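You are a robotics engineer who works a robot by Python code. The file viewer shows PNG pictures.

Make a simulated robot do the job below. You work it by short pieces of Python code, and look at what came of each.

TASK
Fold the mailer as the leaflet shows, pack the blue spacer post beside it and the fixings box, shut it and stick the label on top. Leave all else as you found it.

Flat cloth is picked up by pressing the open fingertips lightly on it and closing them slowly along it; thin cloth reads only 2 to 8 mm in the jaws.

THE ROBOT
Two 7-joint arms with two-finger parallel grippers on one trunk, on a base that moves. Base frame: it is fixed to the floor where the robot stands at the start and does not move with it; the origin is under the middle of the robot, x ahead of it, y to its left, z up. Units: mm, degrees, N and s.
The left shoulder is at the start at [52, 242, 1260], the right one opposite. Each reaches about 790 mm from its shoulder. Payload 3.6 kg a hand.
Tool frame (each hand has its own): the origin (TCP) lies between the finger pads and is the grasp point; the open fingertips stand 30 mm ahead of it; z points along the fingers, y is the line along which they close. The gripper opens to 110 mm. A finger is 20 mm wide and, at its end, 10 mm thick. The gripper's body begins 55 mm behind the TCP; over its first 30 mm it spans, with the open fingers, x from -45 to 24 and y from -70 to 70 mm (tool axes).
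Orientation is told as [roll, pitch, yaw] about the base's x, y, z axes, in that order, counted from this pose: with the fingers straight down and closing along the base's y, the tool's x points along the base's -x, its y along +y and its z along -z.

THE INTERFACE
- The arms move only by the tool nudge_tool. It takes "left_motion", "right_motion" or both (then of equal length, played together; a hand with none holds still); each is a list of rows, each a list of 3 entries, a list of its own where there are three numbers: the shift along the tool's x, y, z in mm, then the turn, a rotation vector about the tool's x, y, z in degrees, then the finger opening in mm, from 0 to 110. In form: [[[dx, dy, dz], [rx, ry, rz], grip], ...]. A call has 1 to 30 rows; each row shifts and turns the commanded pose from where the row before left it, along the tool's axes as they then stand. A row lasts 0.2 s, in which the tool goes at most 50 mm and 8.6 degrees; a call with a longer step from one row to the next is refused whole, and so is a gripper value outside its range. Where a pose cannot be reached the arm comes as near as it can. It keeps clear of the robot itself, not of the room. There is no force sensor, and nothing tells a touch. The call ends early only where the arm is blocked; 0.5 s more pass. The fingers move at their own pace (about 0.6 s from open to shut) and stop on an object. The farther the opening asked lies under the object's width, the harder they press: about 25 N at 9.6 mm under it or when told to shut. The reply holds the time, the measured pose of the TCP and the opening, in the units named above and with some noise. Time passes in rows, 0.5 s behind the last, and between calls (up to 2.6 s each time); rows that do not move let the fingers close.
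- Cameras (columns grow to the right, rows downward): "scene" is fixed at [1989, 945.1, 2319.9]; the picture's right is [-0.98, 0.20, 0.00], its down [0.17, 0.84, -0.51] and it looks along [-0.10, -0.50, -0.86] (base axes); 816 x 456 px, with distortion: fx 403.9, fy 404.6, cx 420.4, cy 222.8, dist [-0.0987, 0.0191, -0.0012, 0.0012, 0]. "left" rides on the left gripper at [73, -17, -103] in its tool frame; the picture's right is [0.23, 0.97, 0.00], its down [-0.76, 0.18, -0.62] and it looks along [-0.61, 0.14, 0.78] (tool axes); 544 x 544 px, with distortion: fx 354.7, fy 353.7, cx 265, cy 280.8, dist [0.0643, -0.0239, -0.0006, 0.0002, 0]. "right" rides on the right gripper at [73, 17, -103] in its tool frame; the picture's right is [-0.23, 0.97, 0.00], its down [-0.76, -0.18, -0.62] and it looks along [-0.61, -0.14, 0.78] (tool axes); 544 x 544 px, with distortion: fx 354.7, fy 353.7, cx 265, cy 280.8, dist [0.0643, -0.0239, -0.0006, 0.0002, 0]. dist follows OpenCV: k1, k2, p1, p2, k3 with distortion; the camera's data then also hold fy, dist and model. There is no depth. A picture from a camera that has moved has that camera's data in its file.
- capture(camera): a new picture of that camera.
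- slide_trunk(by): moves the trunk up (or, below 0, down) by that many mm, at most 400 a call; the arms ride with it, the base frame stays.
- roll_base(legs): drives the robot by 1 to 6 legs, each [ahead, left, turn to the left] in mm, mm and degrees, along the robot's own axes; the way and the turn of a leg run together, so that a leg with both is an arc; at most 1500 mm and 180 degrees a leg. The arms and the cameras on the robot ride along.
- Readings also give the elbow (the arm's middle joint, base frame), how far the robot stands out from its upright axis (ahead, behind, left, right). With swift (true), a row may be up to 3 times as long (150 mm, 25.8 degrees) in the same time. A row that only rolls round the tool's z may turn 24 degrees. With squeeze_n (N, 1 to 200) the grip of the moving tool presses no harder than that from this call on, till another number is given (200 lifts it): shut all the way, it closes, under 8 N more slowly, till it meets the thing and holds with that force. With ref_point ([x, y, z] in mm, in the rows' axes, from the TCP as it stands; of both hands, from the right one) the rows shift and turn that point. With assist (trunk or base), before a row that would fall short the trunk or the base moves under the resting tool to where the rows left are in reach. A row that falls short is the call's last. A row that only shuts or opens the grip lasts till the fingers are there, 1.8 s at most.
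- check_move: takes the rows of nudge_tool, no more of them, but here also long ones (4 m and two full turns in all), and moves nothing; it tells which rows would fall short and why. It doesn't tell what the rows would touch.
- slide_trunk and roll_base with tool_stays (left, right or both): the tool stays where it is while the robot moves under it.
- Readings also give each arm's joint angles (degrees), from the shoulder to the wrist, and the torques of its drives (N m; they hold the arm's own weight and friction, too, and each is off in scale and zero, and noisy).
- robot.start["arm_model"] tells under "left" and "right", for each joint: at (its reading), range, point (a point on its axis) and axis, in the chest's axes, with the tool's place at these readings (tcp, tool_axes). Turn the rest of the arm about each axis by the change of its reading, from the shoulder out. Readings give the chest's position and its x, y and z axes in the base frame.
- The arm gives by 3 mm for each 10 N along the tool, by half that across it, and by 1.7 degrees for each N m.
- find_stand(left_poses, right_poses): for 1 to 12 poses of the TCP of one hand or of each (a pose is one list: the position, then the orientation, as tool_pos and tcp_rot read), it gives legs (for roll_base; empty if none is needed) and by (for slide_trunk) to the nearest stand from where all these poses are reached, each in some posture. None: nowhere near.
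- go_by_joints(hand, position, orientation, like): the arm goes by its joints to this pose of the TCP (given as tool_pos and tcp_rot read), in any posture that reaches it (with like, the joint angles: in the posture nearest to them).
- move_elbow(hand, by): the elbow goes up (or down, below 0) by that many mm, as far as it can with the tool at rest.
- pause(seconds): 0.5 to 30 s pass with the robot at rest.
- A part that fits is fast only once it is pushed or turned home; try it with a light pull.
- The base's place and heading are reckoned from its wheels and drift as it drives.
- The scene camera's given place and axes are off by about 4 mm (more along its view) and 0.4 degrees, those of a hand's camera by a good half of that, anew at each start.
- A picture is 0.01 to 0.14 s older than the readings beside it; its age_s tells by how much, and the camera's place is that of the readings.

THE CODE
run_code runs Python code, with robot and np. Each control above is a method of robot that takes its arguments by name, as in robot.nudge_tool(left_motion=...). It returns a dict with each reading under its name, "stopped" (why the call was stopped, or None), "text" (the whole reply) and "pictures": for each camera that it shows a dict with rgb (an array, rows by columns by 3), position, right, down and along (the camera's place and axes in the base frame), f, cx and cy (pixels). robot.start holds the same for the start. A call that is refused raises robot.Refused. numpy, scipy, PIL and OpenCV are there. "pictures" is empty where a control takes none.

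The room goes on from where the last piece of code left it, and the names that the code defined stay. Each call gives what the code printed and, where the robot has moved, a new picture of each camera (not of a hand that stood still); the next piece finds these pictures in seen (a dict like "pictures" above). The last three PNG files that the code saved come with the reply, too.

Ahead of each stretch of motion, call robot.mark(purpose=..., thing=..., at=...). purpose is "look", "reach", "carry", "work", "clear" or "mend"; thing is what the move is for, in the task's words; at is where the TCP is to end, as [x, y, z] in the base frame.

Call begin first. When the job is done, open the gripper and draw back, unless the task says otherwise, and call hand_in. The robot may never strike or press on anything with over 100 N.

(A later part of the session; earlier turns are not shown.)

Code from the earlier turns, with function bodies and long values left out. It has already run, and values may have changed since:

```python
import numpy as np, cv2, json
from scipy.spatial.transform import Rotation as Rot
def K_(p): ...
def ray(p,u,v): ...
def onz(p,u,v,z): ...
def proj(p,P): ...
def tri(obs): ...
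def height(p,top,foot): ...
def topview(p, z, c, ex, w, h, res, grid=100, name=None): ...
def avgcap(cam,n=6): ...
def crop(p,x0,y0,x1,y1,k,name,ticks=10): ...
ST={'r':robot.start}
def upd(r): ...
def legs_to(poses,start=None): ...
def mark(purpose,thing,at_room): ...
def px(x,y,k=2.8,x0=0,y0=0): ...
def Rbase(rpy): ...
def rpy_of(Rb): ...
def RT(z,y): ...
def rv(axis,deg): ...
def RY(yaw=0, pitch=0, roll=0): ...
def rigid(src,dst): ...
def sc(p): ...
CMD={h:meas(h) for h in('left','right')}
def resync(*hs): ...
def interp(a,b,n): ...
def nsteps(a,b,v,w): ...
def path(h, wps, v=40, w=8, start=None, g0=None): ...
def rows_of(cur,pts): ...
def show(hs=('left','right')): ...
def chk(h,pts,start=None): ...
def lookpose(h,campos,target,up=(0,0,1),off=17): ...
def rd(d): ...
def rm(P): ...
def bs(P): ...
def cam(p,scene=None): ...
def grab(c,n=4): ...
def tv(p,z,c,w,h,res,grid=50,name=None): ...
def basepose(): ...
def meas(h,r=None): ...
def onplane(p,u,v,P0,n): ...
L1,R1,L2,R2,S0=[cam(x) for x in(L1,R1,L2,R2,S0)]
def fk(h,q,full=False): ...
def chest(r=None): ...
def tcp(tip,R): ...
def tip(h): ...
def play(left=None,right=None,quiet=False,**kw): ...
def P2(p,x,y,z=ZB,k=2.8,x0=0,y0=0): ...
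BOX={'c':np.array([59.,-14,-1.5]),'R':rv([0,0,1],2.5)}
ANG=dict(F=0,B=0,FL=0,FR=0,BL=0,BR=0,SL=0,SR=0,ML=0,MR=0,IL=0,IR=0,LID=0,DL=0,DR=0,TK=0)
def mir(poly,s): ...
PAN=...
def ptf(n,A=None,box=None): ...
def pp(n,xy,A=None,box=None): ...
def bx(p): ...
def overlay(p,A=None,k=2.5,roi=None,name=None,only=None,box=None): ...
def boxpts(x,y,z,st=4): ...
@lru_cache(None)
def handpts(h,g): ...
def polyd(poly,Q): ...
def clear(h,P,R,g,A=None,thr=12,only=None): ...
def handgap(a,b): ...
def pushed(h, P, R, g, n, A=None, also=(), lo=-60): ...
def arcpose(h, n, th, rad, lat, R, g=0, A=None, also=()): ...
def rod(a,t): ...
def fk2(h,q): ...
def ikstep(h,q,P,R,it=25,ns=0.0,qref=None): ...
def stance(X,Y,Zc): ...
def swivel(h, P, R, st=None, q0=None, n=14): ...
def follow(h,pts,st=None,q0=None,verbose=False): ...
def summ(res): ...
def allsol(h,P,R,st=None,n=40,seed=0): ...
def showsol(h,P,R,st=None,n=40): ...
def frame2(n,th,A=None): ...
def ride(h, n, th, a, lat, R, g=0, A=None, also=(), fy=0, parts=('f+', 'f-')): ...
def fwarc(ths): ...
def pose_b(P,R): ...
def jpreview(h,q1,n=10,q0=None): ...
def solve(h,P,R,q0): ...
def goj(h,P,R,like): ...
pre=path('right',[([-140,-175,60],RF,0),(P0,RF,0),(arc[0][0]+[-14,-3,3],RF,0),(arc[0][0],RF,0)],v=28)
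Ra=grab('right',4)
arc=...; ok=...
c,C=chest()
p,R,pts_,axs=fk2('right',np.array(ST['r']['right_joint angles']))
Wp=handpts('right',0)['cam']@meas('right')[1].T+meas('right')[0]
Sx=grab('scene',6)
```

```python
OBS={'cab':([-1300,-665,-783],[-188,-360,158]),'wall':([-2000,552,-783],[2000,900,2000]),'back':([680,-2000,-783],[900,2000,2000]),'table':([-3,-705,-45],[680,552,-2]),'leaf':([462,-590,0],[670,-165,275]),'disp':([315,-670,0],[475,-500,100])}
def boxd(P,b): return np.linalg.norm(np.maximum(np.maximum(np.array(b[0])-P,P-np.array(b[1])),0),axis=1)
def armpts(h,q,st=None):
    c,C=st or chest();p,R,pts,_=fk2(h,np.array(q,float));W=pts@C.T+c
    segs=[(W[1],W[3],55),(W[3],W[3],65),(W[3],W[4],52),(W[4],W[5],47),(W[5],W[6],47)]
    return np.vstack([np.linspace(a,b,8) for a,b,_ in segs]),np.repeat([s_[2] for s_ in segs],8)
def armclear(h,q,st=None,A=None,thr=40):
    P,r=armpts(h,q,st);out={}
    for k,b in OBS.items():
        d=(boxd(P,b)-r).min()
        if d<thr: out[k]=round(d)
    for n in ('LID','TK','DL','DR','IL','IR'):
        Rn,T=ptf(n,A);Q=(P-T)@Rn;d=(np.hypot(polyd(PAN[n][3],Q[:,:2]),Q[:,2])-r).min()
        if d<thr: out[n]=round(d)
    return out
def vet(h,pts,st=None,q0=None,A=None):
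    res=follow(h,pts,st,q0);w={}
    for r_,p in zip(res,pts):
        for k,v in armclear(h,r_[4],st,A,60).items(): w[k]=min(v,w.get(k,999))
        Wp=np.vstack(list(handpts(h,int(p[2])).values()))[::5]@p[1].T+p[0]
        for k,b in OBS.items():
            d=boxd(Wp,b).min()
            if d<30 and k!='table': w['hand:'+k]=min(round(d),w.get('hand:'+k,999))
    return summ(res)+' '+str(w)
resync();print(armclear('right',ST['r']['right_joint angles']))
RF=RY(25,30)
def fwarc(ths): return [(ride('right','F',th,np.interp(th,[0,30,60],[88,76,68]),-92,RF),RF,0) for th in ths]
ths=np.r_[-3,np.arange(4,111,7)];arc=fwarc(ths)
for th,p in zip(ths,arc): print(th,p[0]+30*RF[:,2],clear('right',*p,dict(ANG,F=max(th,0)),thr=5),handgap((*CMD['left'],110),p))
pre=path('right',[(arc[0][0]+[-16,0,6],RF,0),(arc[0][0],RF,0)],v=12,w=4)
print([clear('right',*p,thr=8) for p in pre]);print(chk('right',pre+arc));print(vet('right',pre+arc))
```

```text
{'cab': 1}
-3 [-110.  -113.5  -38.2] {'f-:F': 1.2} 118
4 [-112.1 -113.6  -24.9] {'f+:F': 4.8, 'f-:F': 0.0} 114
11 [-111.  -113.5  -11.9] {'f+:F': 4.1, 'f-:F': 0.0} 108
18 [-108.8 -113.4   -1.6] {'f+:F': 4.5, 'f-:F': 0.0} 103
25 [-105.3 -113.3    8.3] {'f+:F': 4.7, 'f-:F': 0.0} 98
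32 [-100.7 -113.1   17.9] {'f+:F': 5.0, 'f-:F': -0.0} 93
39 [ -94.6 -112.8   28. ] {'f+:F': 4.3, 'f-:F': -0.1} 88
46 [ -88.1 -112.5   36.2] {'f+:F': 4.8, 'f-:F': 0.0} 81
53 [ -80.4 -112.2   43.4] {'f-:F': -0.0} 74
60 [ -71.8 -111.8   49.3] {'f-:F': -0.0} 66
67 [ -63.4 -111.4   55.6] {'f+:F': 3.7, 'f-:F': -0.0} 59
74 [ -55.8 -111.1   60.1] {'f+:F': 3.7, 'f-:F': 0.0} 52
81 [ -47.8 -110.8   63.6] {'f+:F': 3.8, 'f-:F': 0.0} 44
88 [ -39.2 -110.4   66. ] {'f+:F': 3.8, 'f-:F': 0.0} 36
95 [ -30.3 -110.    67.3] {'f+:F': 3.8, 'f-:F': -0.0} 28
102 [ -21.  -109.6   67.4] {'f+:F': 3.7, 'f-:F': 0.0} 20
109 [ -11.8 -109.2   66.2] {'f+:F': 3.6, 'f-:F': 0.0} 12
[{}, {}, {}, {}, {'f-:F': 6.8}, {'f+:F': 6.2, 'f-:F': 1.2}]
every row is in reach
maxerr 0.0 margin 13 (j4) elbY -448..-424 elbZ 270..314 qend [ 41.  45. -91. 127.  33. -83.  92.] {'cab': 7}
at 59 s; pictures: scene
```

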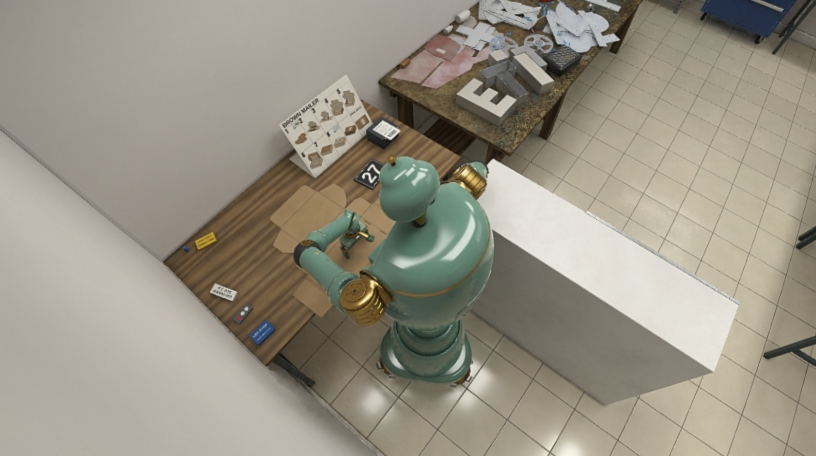

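```python
def RFt(th): t=np.clip((th-20)/50,0,1);return RY(22+13*t,30+12*t)
def fwarc(ths): return [(ride('right','F',th,np.interp(th,[0,30,60],[89,76,68]),np.interp(th,[30,80],[-90,-100]),RFt(th)),RFt(th),0) for th in ths]
ths=np.r_[-3,np.arange(4,111,7)];arc=fwarc(ths)
pre=path('right',[(arc[0][0]+[-17,0,10],arc[0][1],0),(arc[0][0],arc[0][1],0)],v=12,w=4)
res=follow('right',pre+arc);print([armclear('right',r_[4],thr=99).get('cab') for r_ in res]);print([handgap((*CMD['left'],110),p) for p in arc[-5:]])
mark('mend','mailer front wall',arc[0][0])
pl=path('left',[(CMD['left'][0]*[1,1,0]+[0,0,25.5],None,110)],v=2)
ok=play(pl,pre[:-2]);print(armclear('right',ST['r']['right_joint angles'],thr=99))
```

```text
[7, 9, 9, 8, 8, 7, 6, 6, 11, 16, 21, 26, 31, 37, 44, 50, 54, 57, 60, 65, 69, 72, 76, 79]
[73, 68, 60, 53, 45]
left pos [ 62.4 -15.1  30.2] err [ 0.1 -0.1  4.7] rerr [0.1 0.  0.1] w 110.0 elb [ -6.9 216.  382. ] q [72.9, -1.1, -119.2, 69.8, -121.1, 66.7, -117.5] tq [9.84, -1.25, 2.6, 0.33, -0.15, -0.66, -0.02]
right pos [-143.6 -117.9    2. ] err [-1.4 -0.8  1.6] rerr [ 0.2 -0.  -0. ] w 0.1 elb [-220.1 -424.1  272.1] q [21.9, 41.8, -98.9, 118.6, 4.5, -80.4, 104.4] tq [3.38, 2.16, 2.31, 5.41, -0.48, -0.14, 0.05]
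{'cab': 8}
at 61 s; pictures: scene, right
```

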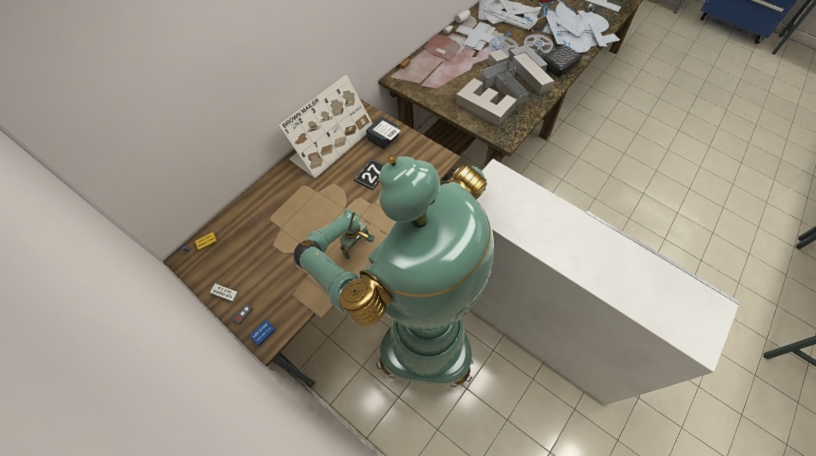

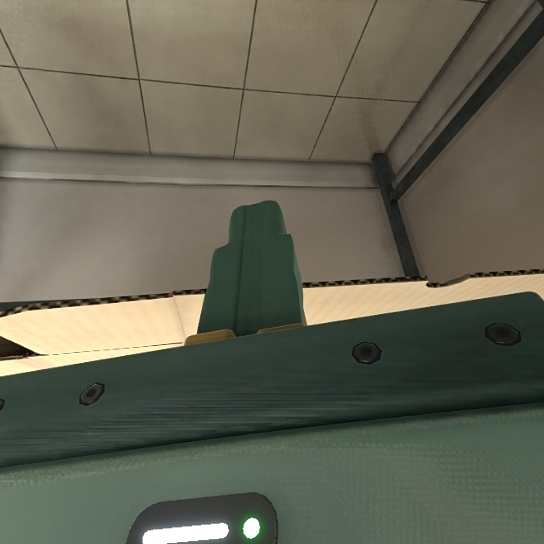

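```python
r=upd(robot.move_elbow(hand='right',by=25));show();print(armclear('right',ST['r']['right_joint angles'],thr=99))
pts=pre[-2:]+arc
res=follow('right',pts);cl=[armclear('right',r_[4],thr=99).get('cab',99) for r_ in res];print(cl,summ(res));t=chk('right',pts);print(t)
if min(cl)>10 and t.startswith('every'):
    mark('work','mailer front wall',arc[-1][0])
    ok=play(right=pts);show(['left'])
    Rb=grab('right',3);overlay(Rb,dict(ANG,F=109),name='a.png')
    Lb=grab('left',3);overlay(Lb,dict(ANG,F=109),name='b.png')
```

```text
left pos [ 62.4 -15.1  30.2] err [ 0.1 -0.1  4.7] rerr [0.1 0.1 0.1] w 110.0 elb [ -6.9 216.  382. ] q [73.0, -1.1, -119.2, 69.9, -121.1, 66.8, -117.5] tq [10.27, -1.09, 2.55, 0.24, -0.25, -0.63, 0.04]
right pos [-143.2 -117.7    1.8] err [-1.  -0.6  1.4] rerr [ 0.4 -0.2  0. ] w 0.1 elb [-135.5 -397.5  287.5] q [43.2, 35.0, -124.6, 118.6, 10.4, -87.5, 126.8] tq [5.22, 1.31, 2.56, 5.57, -0.47, -0.29, -0.12]
{'cab': 35}
[36, 37, 35, 38, 43, 47, 52, 56, 62, 67, 70, 73, 75, 78, 82, 87, 91, 95, 99] maxerr 0.0 margin 14 (j4) elbY -460..-396 elbZ 288..366 qend [  59.   49. -119.  126.    4.  -63.  103.]
every row is in reach
right pos [ -27.7 -127.9   89.1] err [-0.5  0.8  0.8] rerr [0.1 0.2 0.3] w 0.1 elb [-107.9 -454.4  371.7] q [61.7, 47.8, -122.2, 126.5, 3.6, -63.7, 105.9] tq [10.18, 4.45, 5.4, 2.23, -0.9, -1.07, 0.11]
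left pos [ 64.2 -17.9  30.5] err [ 1.9 -2.9  5. ] rerr [ 0.1 -0.2  0.3] w 109.3 elb [ -6.3 211.1 383.2] q [72.9, -1.3, -119.1, 69.4, -121.3, 66.6, -117.3] tq [7.7, -0.27, 0.27, 0.72, 0.4, 0.77, -0.17]
at 66 s; pictures: scene, right, a.png, b.png
```

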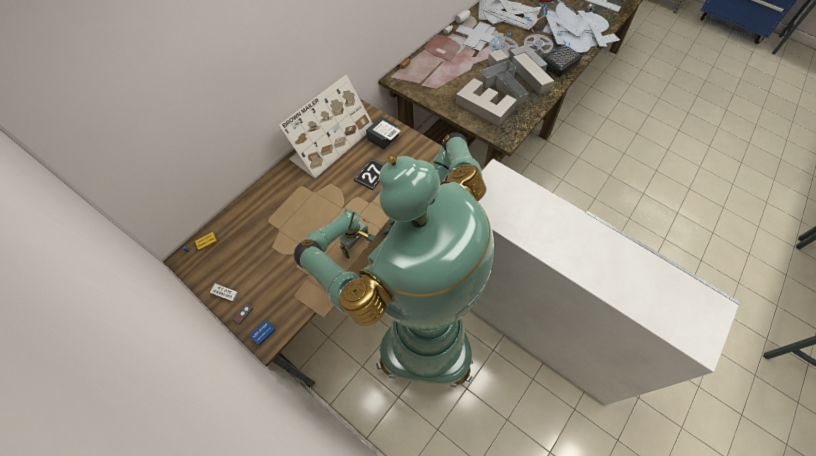

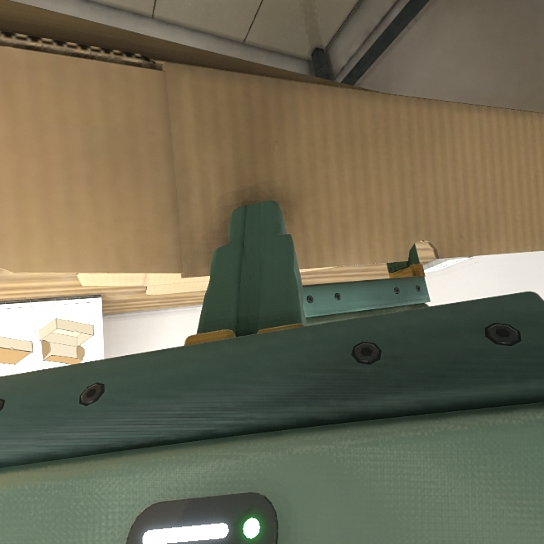

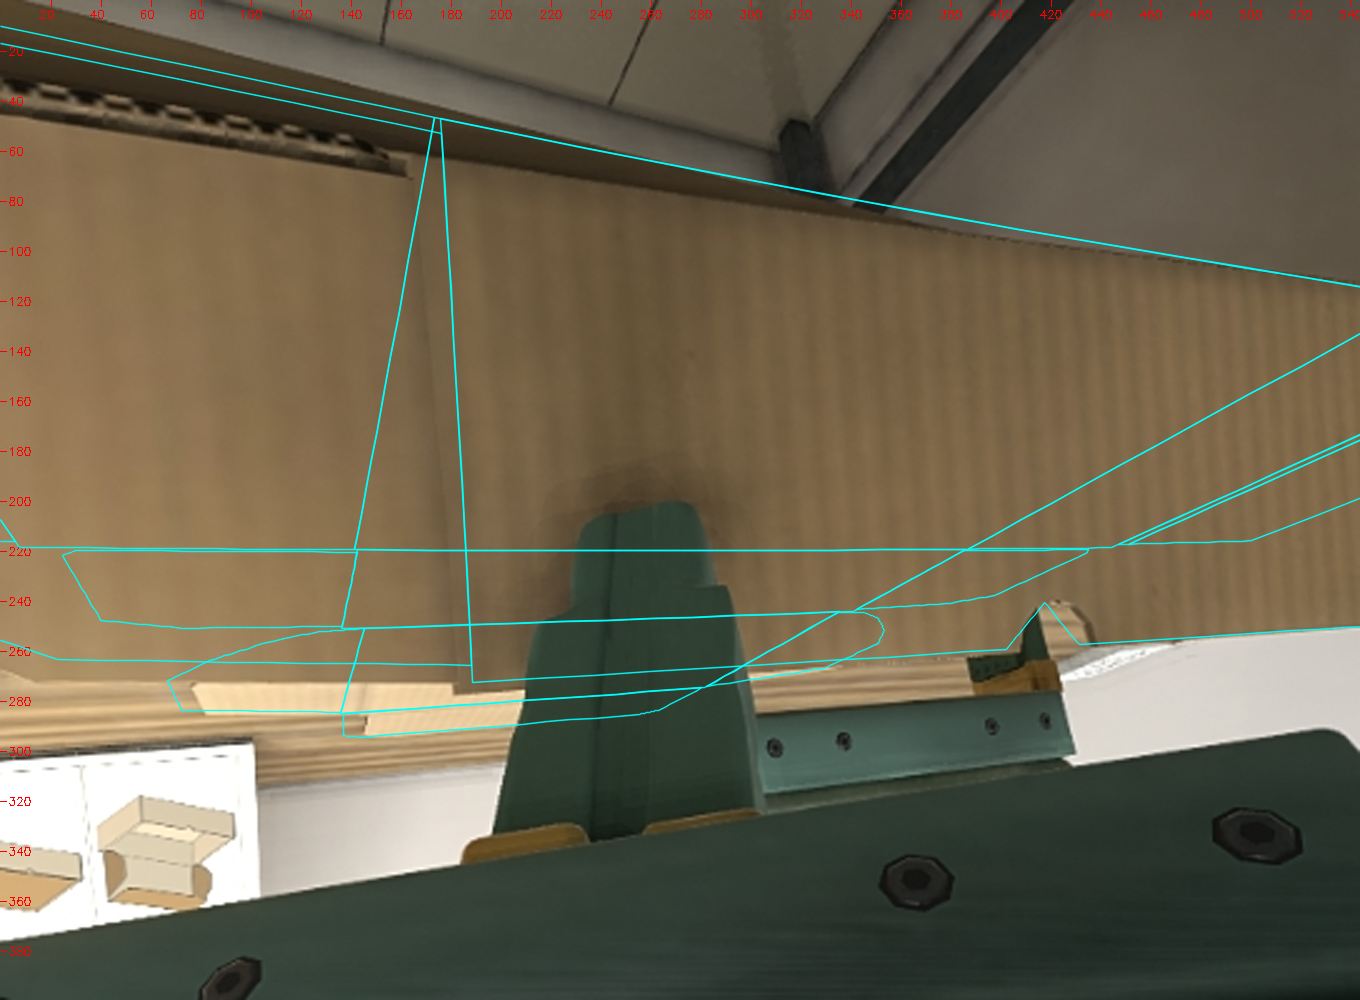

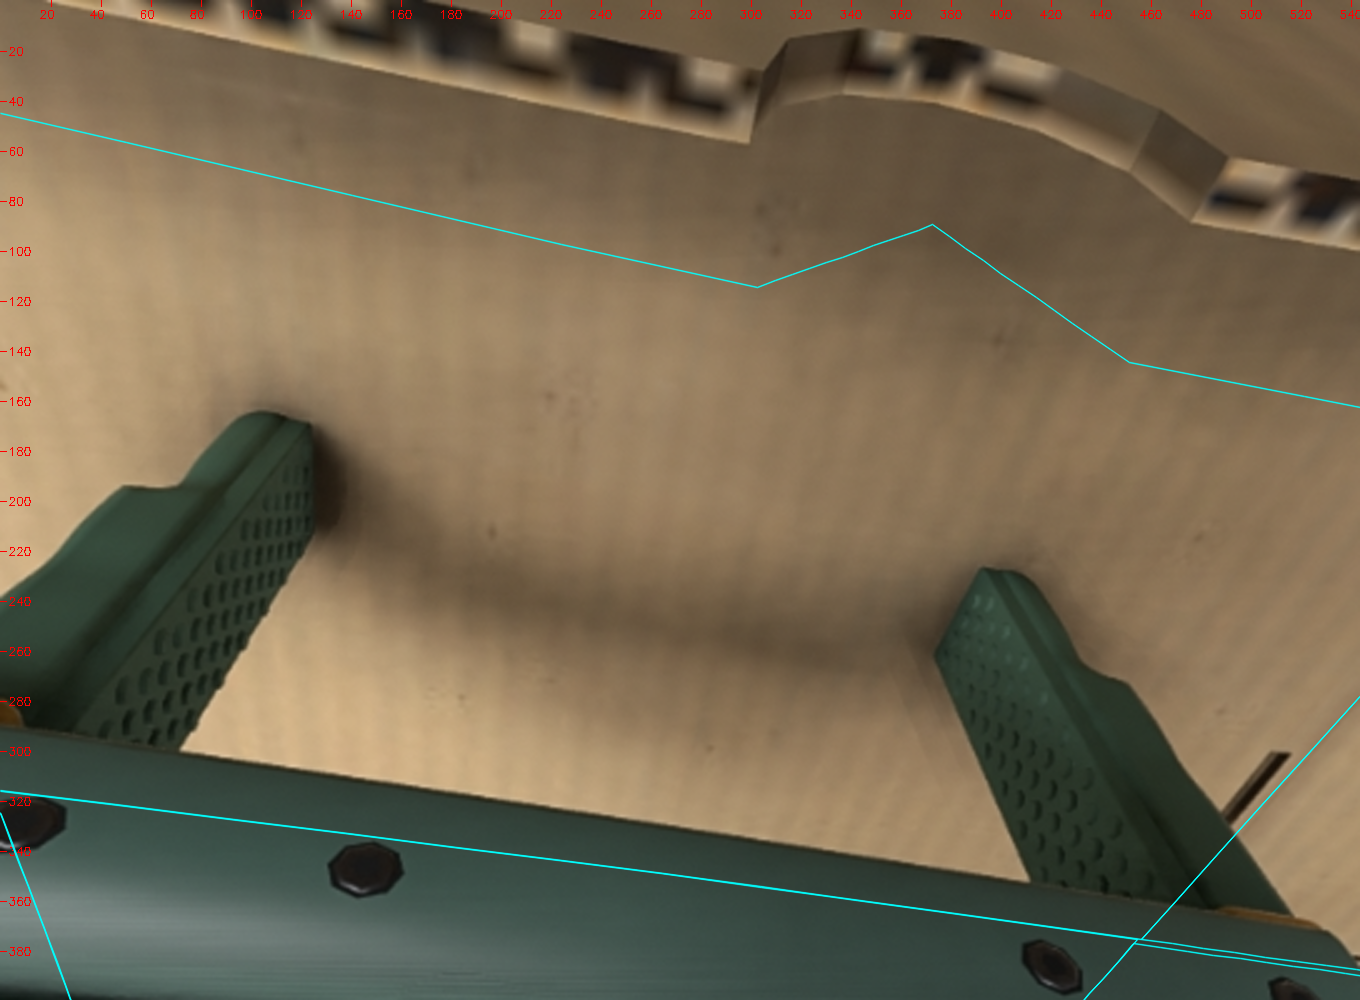

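```python
tq1=np.array(ST['r']['right_joint torques'])
P,R=CMD['right']
mark('clear','mailer front wall',P+[-60,-10,10])
play(right=path('right',[(P+[-60,-10,10],R,0)],v=15));show(['left'])
Rc=grab('right',3);overlay(Rc,dict(ANG,F=80),name='a.png')
Sx=grab('scene',4);overlay(Sx,dict(ANG,F=80),k=6,roi=(250,170,420,330),name='b.png')
```

```text
right pos [ -86.1 -139.7   99.6] err [ 1.1 -1.   1.3] rerr [-0.  -0.1 -0.1] w 0.1 elb [-139.1 -467.   362.4] q [55.4, 51.5, -124.8, 134.1, -2.4, -72.8, 108.9] tq [6.5, 2.97, 2.88, 5.01, -0.71, -0.22, 0.08]
left pos [ 64.2 -17.9  30.5] err [ 1.9 -2.9  5. ] rerr [ 0.1 -0.1  0.3] w 109.3 elb [ -7.9 211.3 381.2] q [72.7, -1.3, -119.2, 69.2, -121.2, 66.6, -117.4] tq [8.45, -0.28, 0.4, 1.02, 0.31, 0.72, -0.13]
at 67 s; pictures: scene, right, a.png, b.png
```

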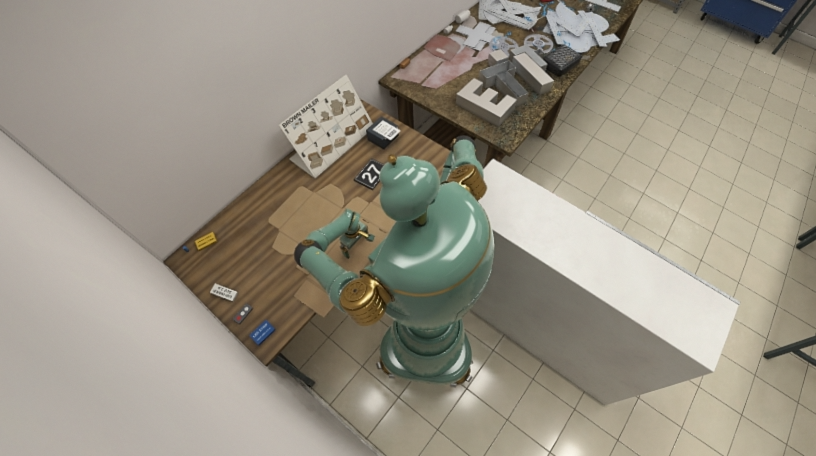

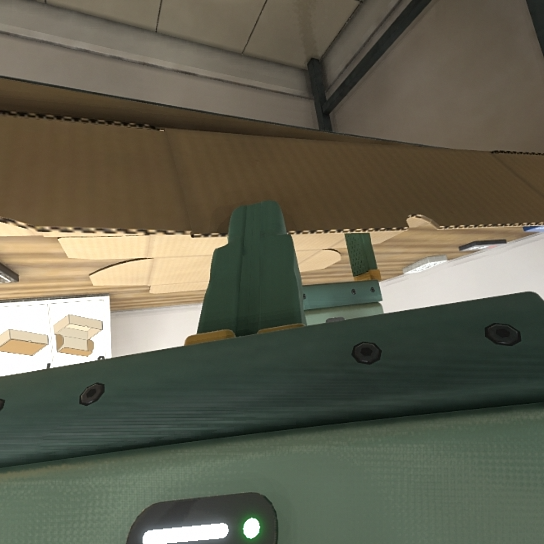

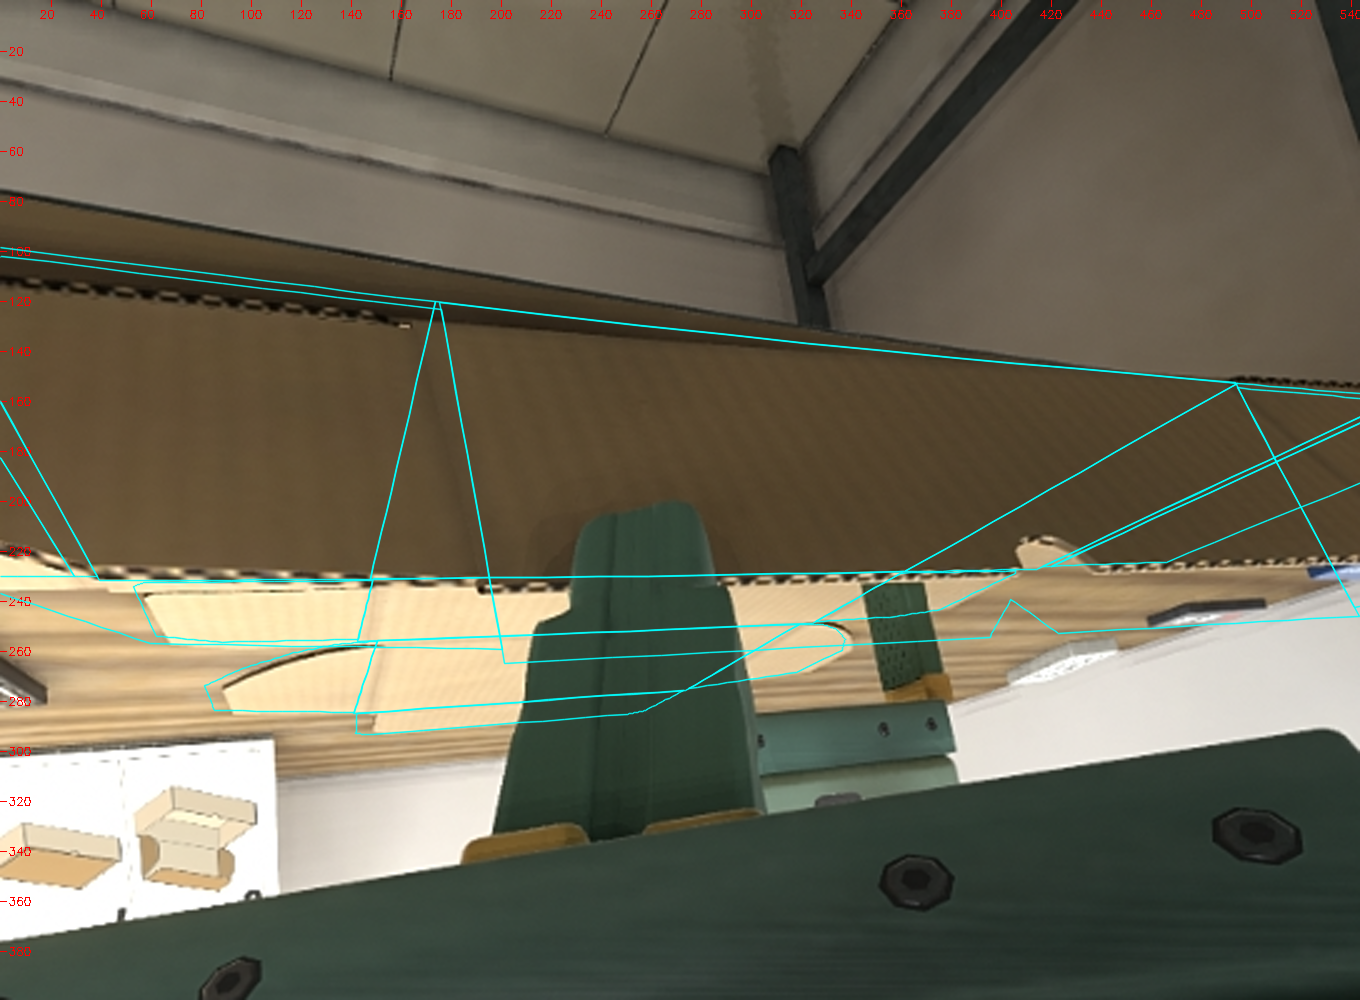

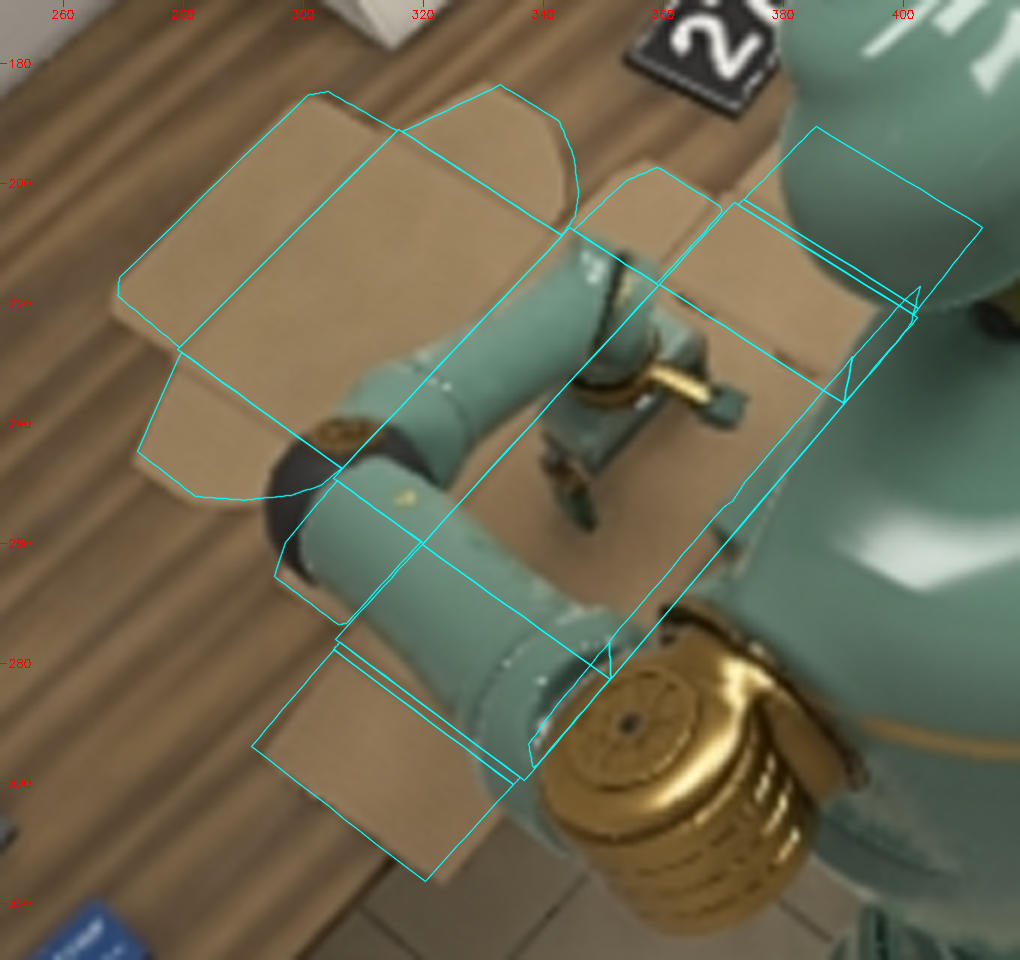

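```python
from scipy.optimize import least_squares
def fit(obs,free,A=None,box=None,prior=None,verbose=True):
    # obs: (cam,panel,xy(z),(u,v)); free: names of angles and/or x,y,yaw,z,pitch,roll
    A=dict(A or ANG);box=box or BOX
    e=Rot.from_matrix(box['R']).as_euler('xyz',degrees=True);v0=dict(A,x=box['c'][0],y=box['c'][1],z=box['c'][2],roll=e[0],pitch=e[1],yaw=e[2])
    def unpack(x):
        v=dict(v0,**dict(zip(free,x)));return {k:v[k] for k in A},{'c':np.array([v['x'],v['y'],v['z']]),'R':Rot.from_euler('xyz',[v['roll'],v['pitch'],v['yaw']],degrees=True).as_matrix()}
    def f(x):
        a,b=unpack(x);return np.concatenate([proj(p,pp(n,xy,a,b))[0]-uv for p,n,xy,uv in obs]+[(x-np.array([v0[k] for k in free]))*0.003])
    s_=least_squares(f,[v0[k] for k in free],loss='soft_l1')
    if verbose: print({k:round(float(x),1) for k,x in zip(free,s_.x)},'res',np.linalg.norm(f(s_.x)[:2*len(obs)].reshape(-1,2),axis=1))
    return unpack(s_.x)
def O(p,lst,k=2.5,x0=0,y0=0): return [(p,n,xy,np.array(px(*uv,k,x0,y0))) for n,xy,uv in lst]
A1,B1=fit(O(Rc,[('F',(-174,-130,-1),(478,586)),('F',(-174,-11,-1),(1015,566)),('F',(-174,11,-1),(1093,566)),('floor',(-87,-131),(412,325)),('floor',(-87,131),(1235,378)),('BR',(155.5,-211,1),(165,637)),('BR',(93,-211,1),(143,597)),('DR',(246,-199.5,1),(222,690)),('DR',(307,-199,1),(228,712)),('LID',(344,-120,1),(372,714))]),['x','y','yaw','F'],dict(ANG,F=60))
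A2,B2=fit(O(Rb,[('F',(-174,-130,-1),(454,693)),('F',(-174,-11,-1),(1020,652)),('F',(-174,11,-1),(1096,645)),('floor',(-87,-131),(408,157)),('DR',(307,-199,1),(203,715)),('LID',(344,-120,1),(363,717))]),['F'],dict(ANG,F=100),B1)
BOX.update(B1);ANG['F']=A1['F']
print(clear('right',*meas('right'),0))
def wrench(h,dtq,q=None):
    c,C=chest();p,R,pts,axs=fk2(h,np.array(q if q is not None else ST['r'][h+'_joint angles']));t=p+30*R[:,2]
    J=np.cross(axs,(t-pts)/1000);w=np.array([.3,.3,.4,.5,3,3,3]);return C@np.linalg.lstsq(J*w[:,None],np.array(dtq)*w,rcond=None)[0]
print(wrench('right',tq1-np.array(ST['r']['right_joint torques'])))
tqs=[];
for i in range(3):
    Rd=robot.capture(camera='right');print(Rd.get('time_s'),Rd.get('right_joint torques'))
```

```text
{'x': 63.0, 'y': -16.3, 'yaw': 4.7, 'F': 62.4} res [0.5 4.8 4.4 3.7 3.  3.7 1.  0.5 2.3 0.9]
{'F': 101.1} res [3.2 1.  1.6 7.6 0.4 1.3]
{'f+:F': 10.3, 'f-:F': 6.6}
[ 7.6 -0.1 -5.1]
None None
None None
None None
at 67 s; pictures: none, as the robot has not moved
```

```python
def RFt(th): return RY(35+np.clip((th-95)/35,0,1)*12,42)
def fwarc(ths,lat=-108): return [(ride('right','F',th,68,lat,RFt(th)),RFt(th),0) for th in ths]
ths=np.r_[np.arange(60,126,8),128,131];arc=fwarc(ths)
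for th,p in zip(ths,arc): print(th,p[0]+30*p[1][:,2],clear('right',*p,dict(ANG,F=th),thr=3),handgap((*meas('left'),110),p),clear('left',*meas('left'),110,dict(ANG,F=th),only=['F']))
t=chk('right',arc);print(t,vet('right',arc))
if t.startswith('every'):
    mark('work','mailer front wall',arc[-1][0])
    pl=path('left',[(meas('left')[0]*[1,1,0]+[0,0,22],None,110)],v=3)
    ok=play(pl,arc);tq2=np.array(ST['r']['right_joint torques'])
    Rb=grab('right',3);overlay(Rb,dict(ANG,F=130),name='a.png')
    P,R=CMD['right'];back=fwarc([115,100,88,76])
    mark('clear','mailer front wall',back[-1][0])
    play(right=back);print(wrench('right',tq2-np.array(ST['r']['right_joint torques'])))
    Rc=grab('right',3);overlay(Rc,dict(ANG,F=87),name='b.png')
```

```text
60 [ -61.2 -134.8   50.3] {'f-:F': -0.0} 95 {'f+:table': 2.9, 'f-:table': 2.9}
68 [ -53.4 -134.1   56.3] {'f-:F': -0.0} 89 {'f+:table': 2.9, 'f-:table': 2.9}
76 [ -44.7 -133.4   61.2] {'f-:F': -0.0} 81 {'f+:table': 2.9, 'f-:table': 2.9}
84 [ -35.  -132.6   64.8] {'f-:F': 0.0} 73 {'f+:table': 2.9, 'f-:table': 2.9}
92 [ -24.8 -131.8   66.9] {'f-:F': -0.0} 64 {'f+:table': 2.9, 'f-:table': 2.9}
100 [ -14.3 -130.9   67.4] {'f-:F': 0.0} 58 {'f+:table': 2.9, 'f-:table': 2.9}
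108 [  -3.7 -130.1   66.3] {'f-:F': -0.0} 54 {'f+:table': 2.9, 'f-:table': 2.9}
116 [   6.8 -129.2   63.5] {'f-:F': 0.0} 52 {'f+:table': 2.9, 'f-:table': 2.9}
124 [  16.9 -128.4   59. ] {'f-:F': -0.0} 46 {'f+:table': 2.9, 'f-:table': 2.9}
128 [  21.7 -128.    56.1] {'f-:F': -0.0} 44 {'f+:table': 2.9, 'f-:table': 2.9}
131 [  24.7 -127.8   54. ] {'f-:F': -0.0} 42 {'f+:table': 2.9, 'f-:table': 2.9}
every row is in reach maxerr 0.0 margin 15 (j4) elbY -469..-462 elbZ 359..395 qend [  67.   50. -122.  117.    1.  -38.   89.] {}
left pos [ 64.3 -17.1  30.1] err [0.1 0.8 8.1] rerr [ 0.1 -0.1  0.3] w 109.6 elb [ -7.2 210.6 383.2] q [72.7, -1.6, -119.0, 68.6, -120.8, 66.7, -118.0] tq [5.46, -1.01, 0.27, 0.84, 0.06, -0.63, -0.06]
right pos [   8.5 -143.3   77.7] err [-2.5 -0.9  1.4] rerr [ 0.2 -0.1  0.1] w 0.1 elb [ -99.8 -461.5  403.2] q [69.6, 49.6, -125.6, 117.6, -1.4, -38.7, 92.9] tq [11.4, 2.4, 6.48, 1.65, -0.63, -0.46, 0.11]
right pos [ -63.7 -145.4   83.4] err [-2.6 -0.5 -0. ] rerr [ 0.  -0.5 -0. ] w 0.1 elb [-140.5 -472.4  366.1] q [54.5, 52.5, -120.9, 129.1, -3.5, -65.0, 105.4] tq [7.9, 2.93, 3.46, 4.07, -0.49, 0.02, -0.03]
[ 8.3  3.1 -7.5]
at 71 s; pictures: scene, right, a.png, b.png
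```

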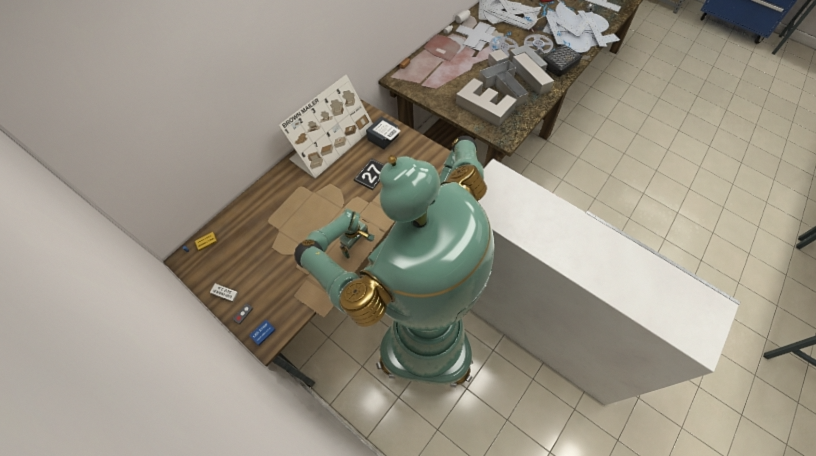

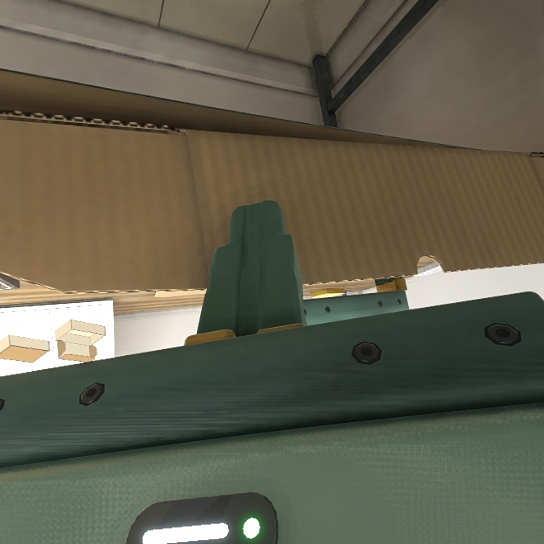

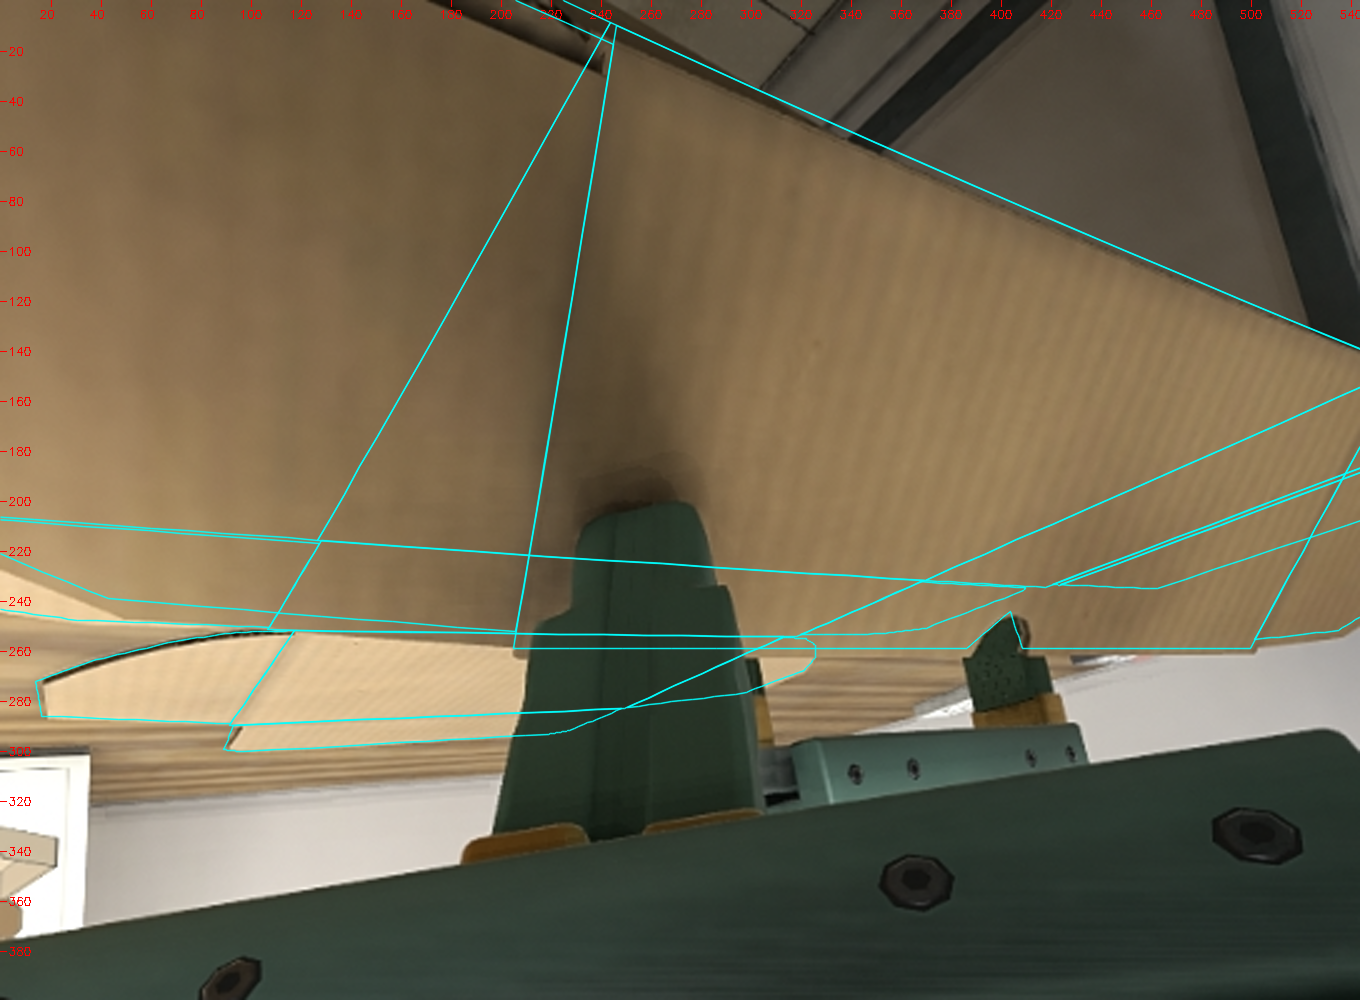

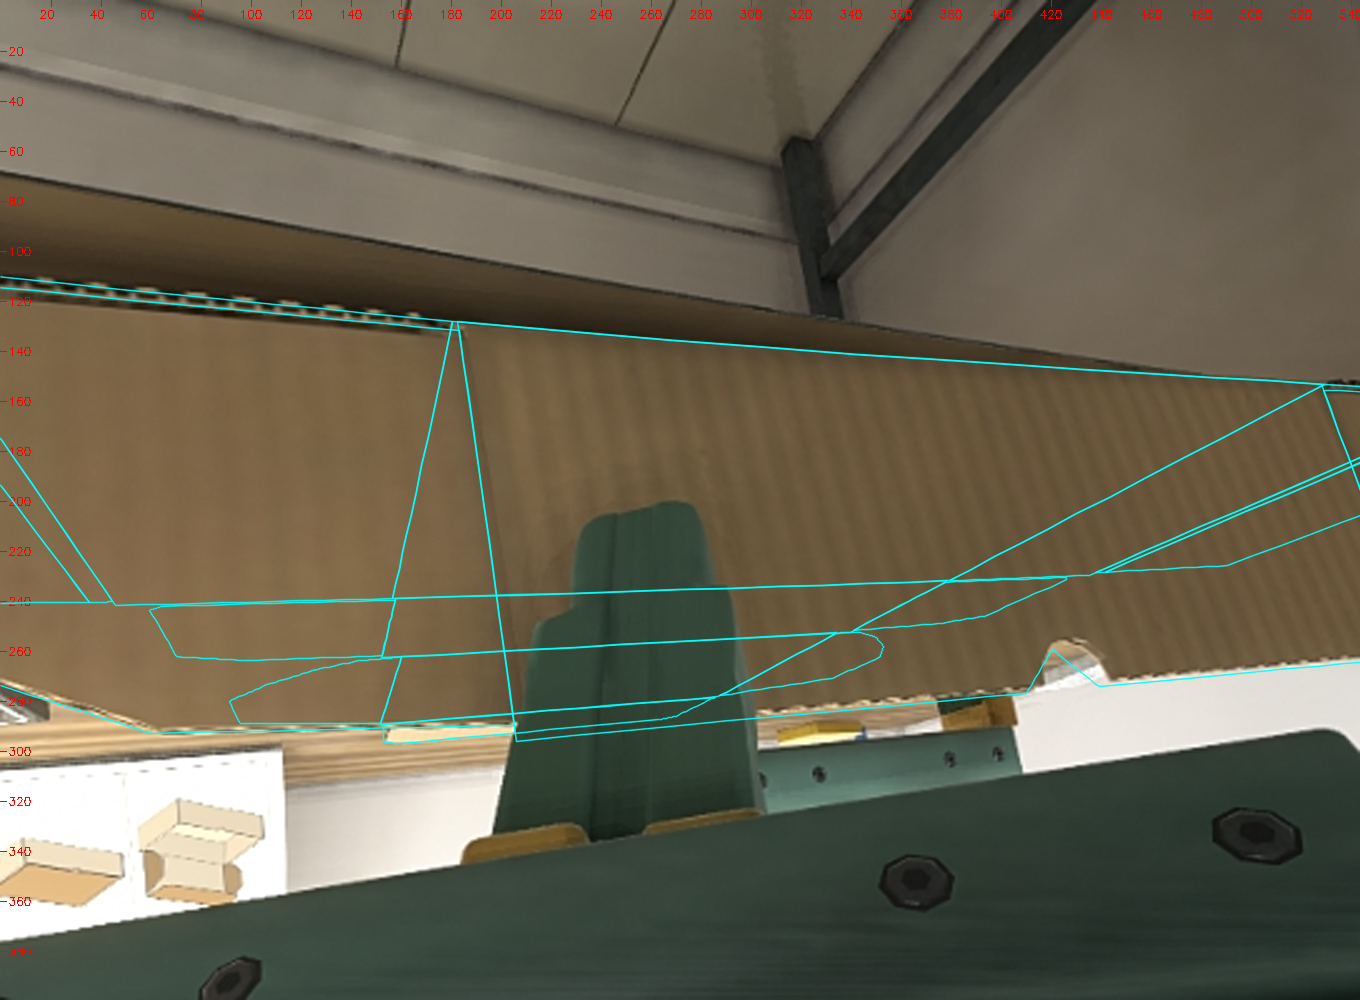

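```python
Rd=grab('right',3)
ob=[('F',(-174,-11,-1),(1043,686)),('F',(-174,11,-1),(1112,680)),('FR',(-167.3,-187,-1),(155,722)),('FR',(-171,-130,-1),(516,722)),('floor',(-87,-131),(465,326)),('floor',(-87,131),(1325,384)),('LID',(344,-120,1),(385,722))]
A1,B1=fit(O(Rc,ob),['x','y','yaw','F'],dict(ANG,F=85))
A2,B2=fit(O(Rb,[('F',(-174,-130,-1),(513,656)),('F',(-174,-11,-1),(963,657)),('F',(-174,11,-1),(1030,656)),('F',(-174,130,-1),(1255,653)),('DR',(307,-199,1),(45,715)),('LID',(344,-120,1),(243,726))]),['F'],dict(ANG,F=128))
overlay(Rd,dict(ANG,F=84),name='a.png');print(np.abs(Rd['rgb'].astype(int)-Rc['rgb'])[250:300].mean())
```

```text
{'x': 63.7, 'y': -14.8, 'yaw': 4.9, 'F': 84.7} res [1.  1.1 2.1 3.  3.3 0.3 1.4]
{'F': 129.2} res [2.3 4.4 1.9 1.2 1.9 4.7]
1.1387132352941176
at 71 s; pictures: a.png
```

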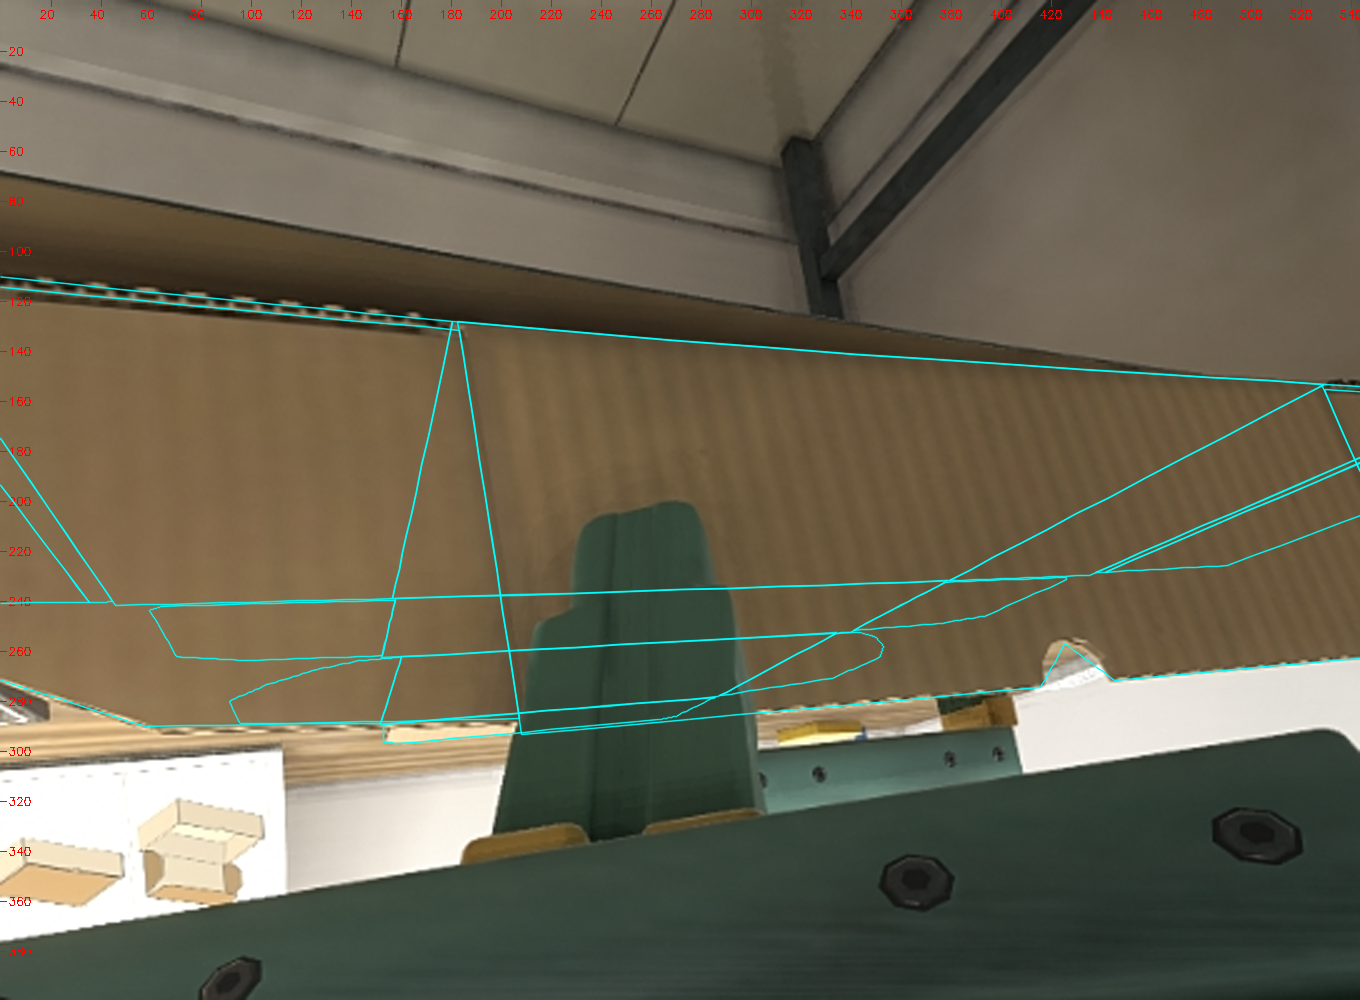

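```python
BOX.update(B1);ANG['F']=84.7
arc=fwarc([90,104,118,128,134,136.5]);print([handgap((*meas('left'),110),p) for p in arc],clear('left',*meas('left'),110,dict(ANG,F=137),only=['F'],thr=30))
back=fwarc([122,104,86,72])
mark('work','mailer front wall',arc[-1][0])
play(right=arc+[arc[-1]]+back)
Rc=grab('right',3);overlay(Rc,dict(ANG,F=89),name='a.png')
```

```text
[66, 56, 49, 43, 39, 37] {'f+:F': 16.9, 'f+:table': 2.3, 'f-:F': 7.3, 'f-:table': 2.5, 'body:F': 25.9}
right pos [ -67.8 -147.3   81.9] err [-3.4 -3.1  0.7] rerr [-0.  -0.2  0.2] w 0.1 elb [-139.9 -471.1  360. ] q [54.3, 52.7, -121.7, 129.1, -4.4, -65.2, 106.2] tq [7.14, 3.39, 3.62, 4.84, -0.67, -0.05, -0.04]
at 74 s; pictures: scene, right, a.png
```

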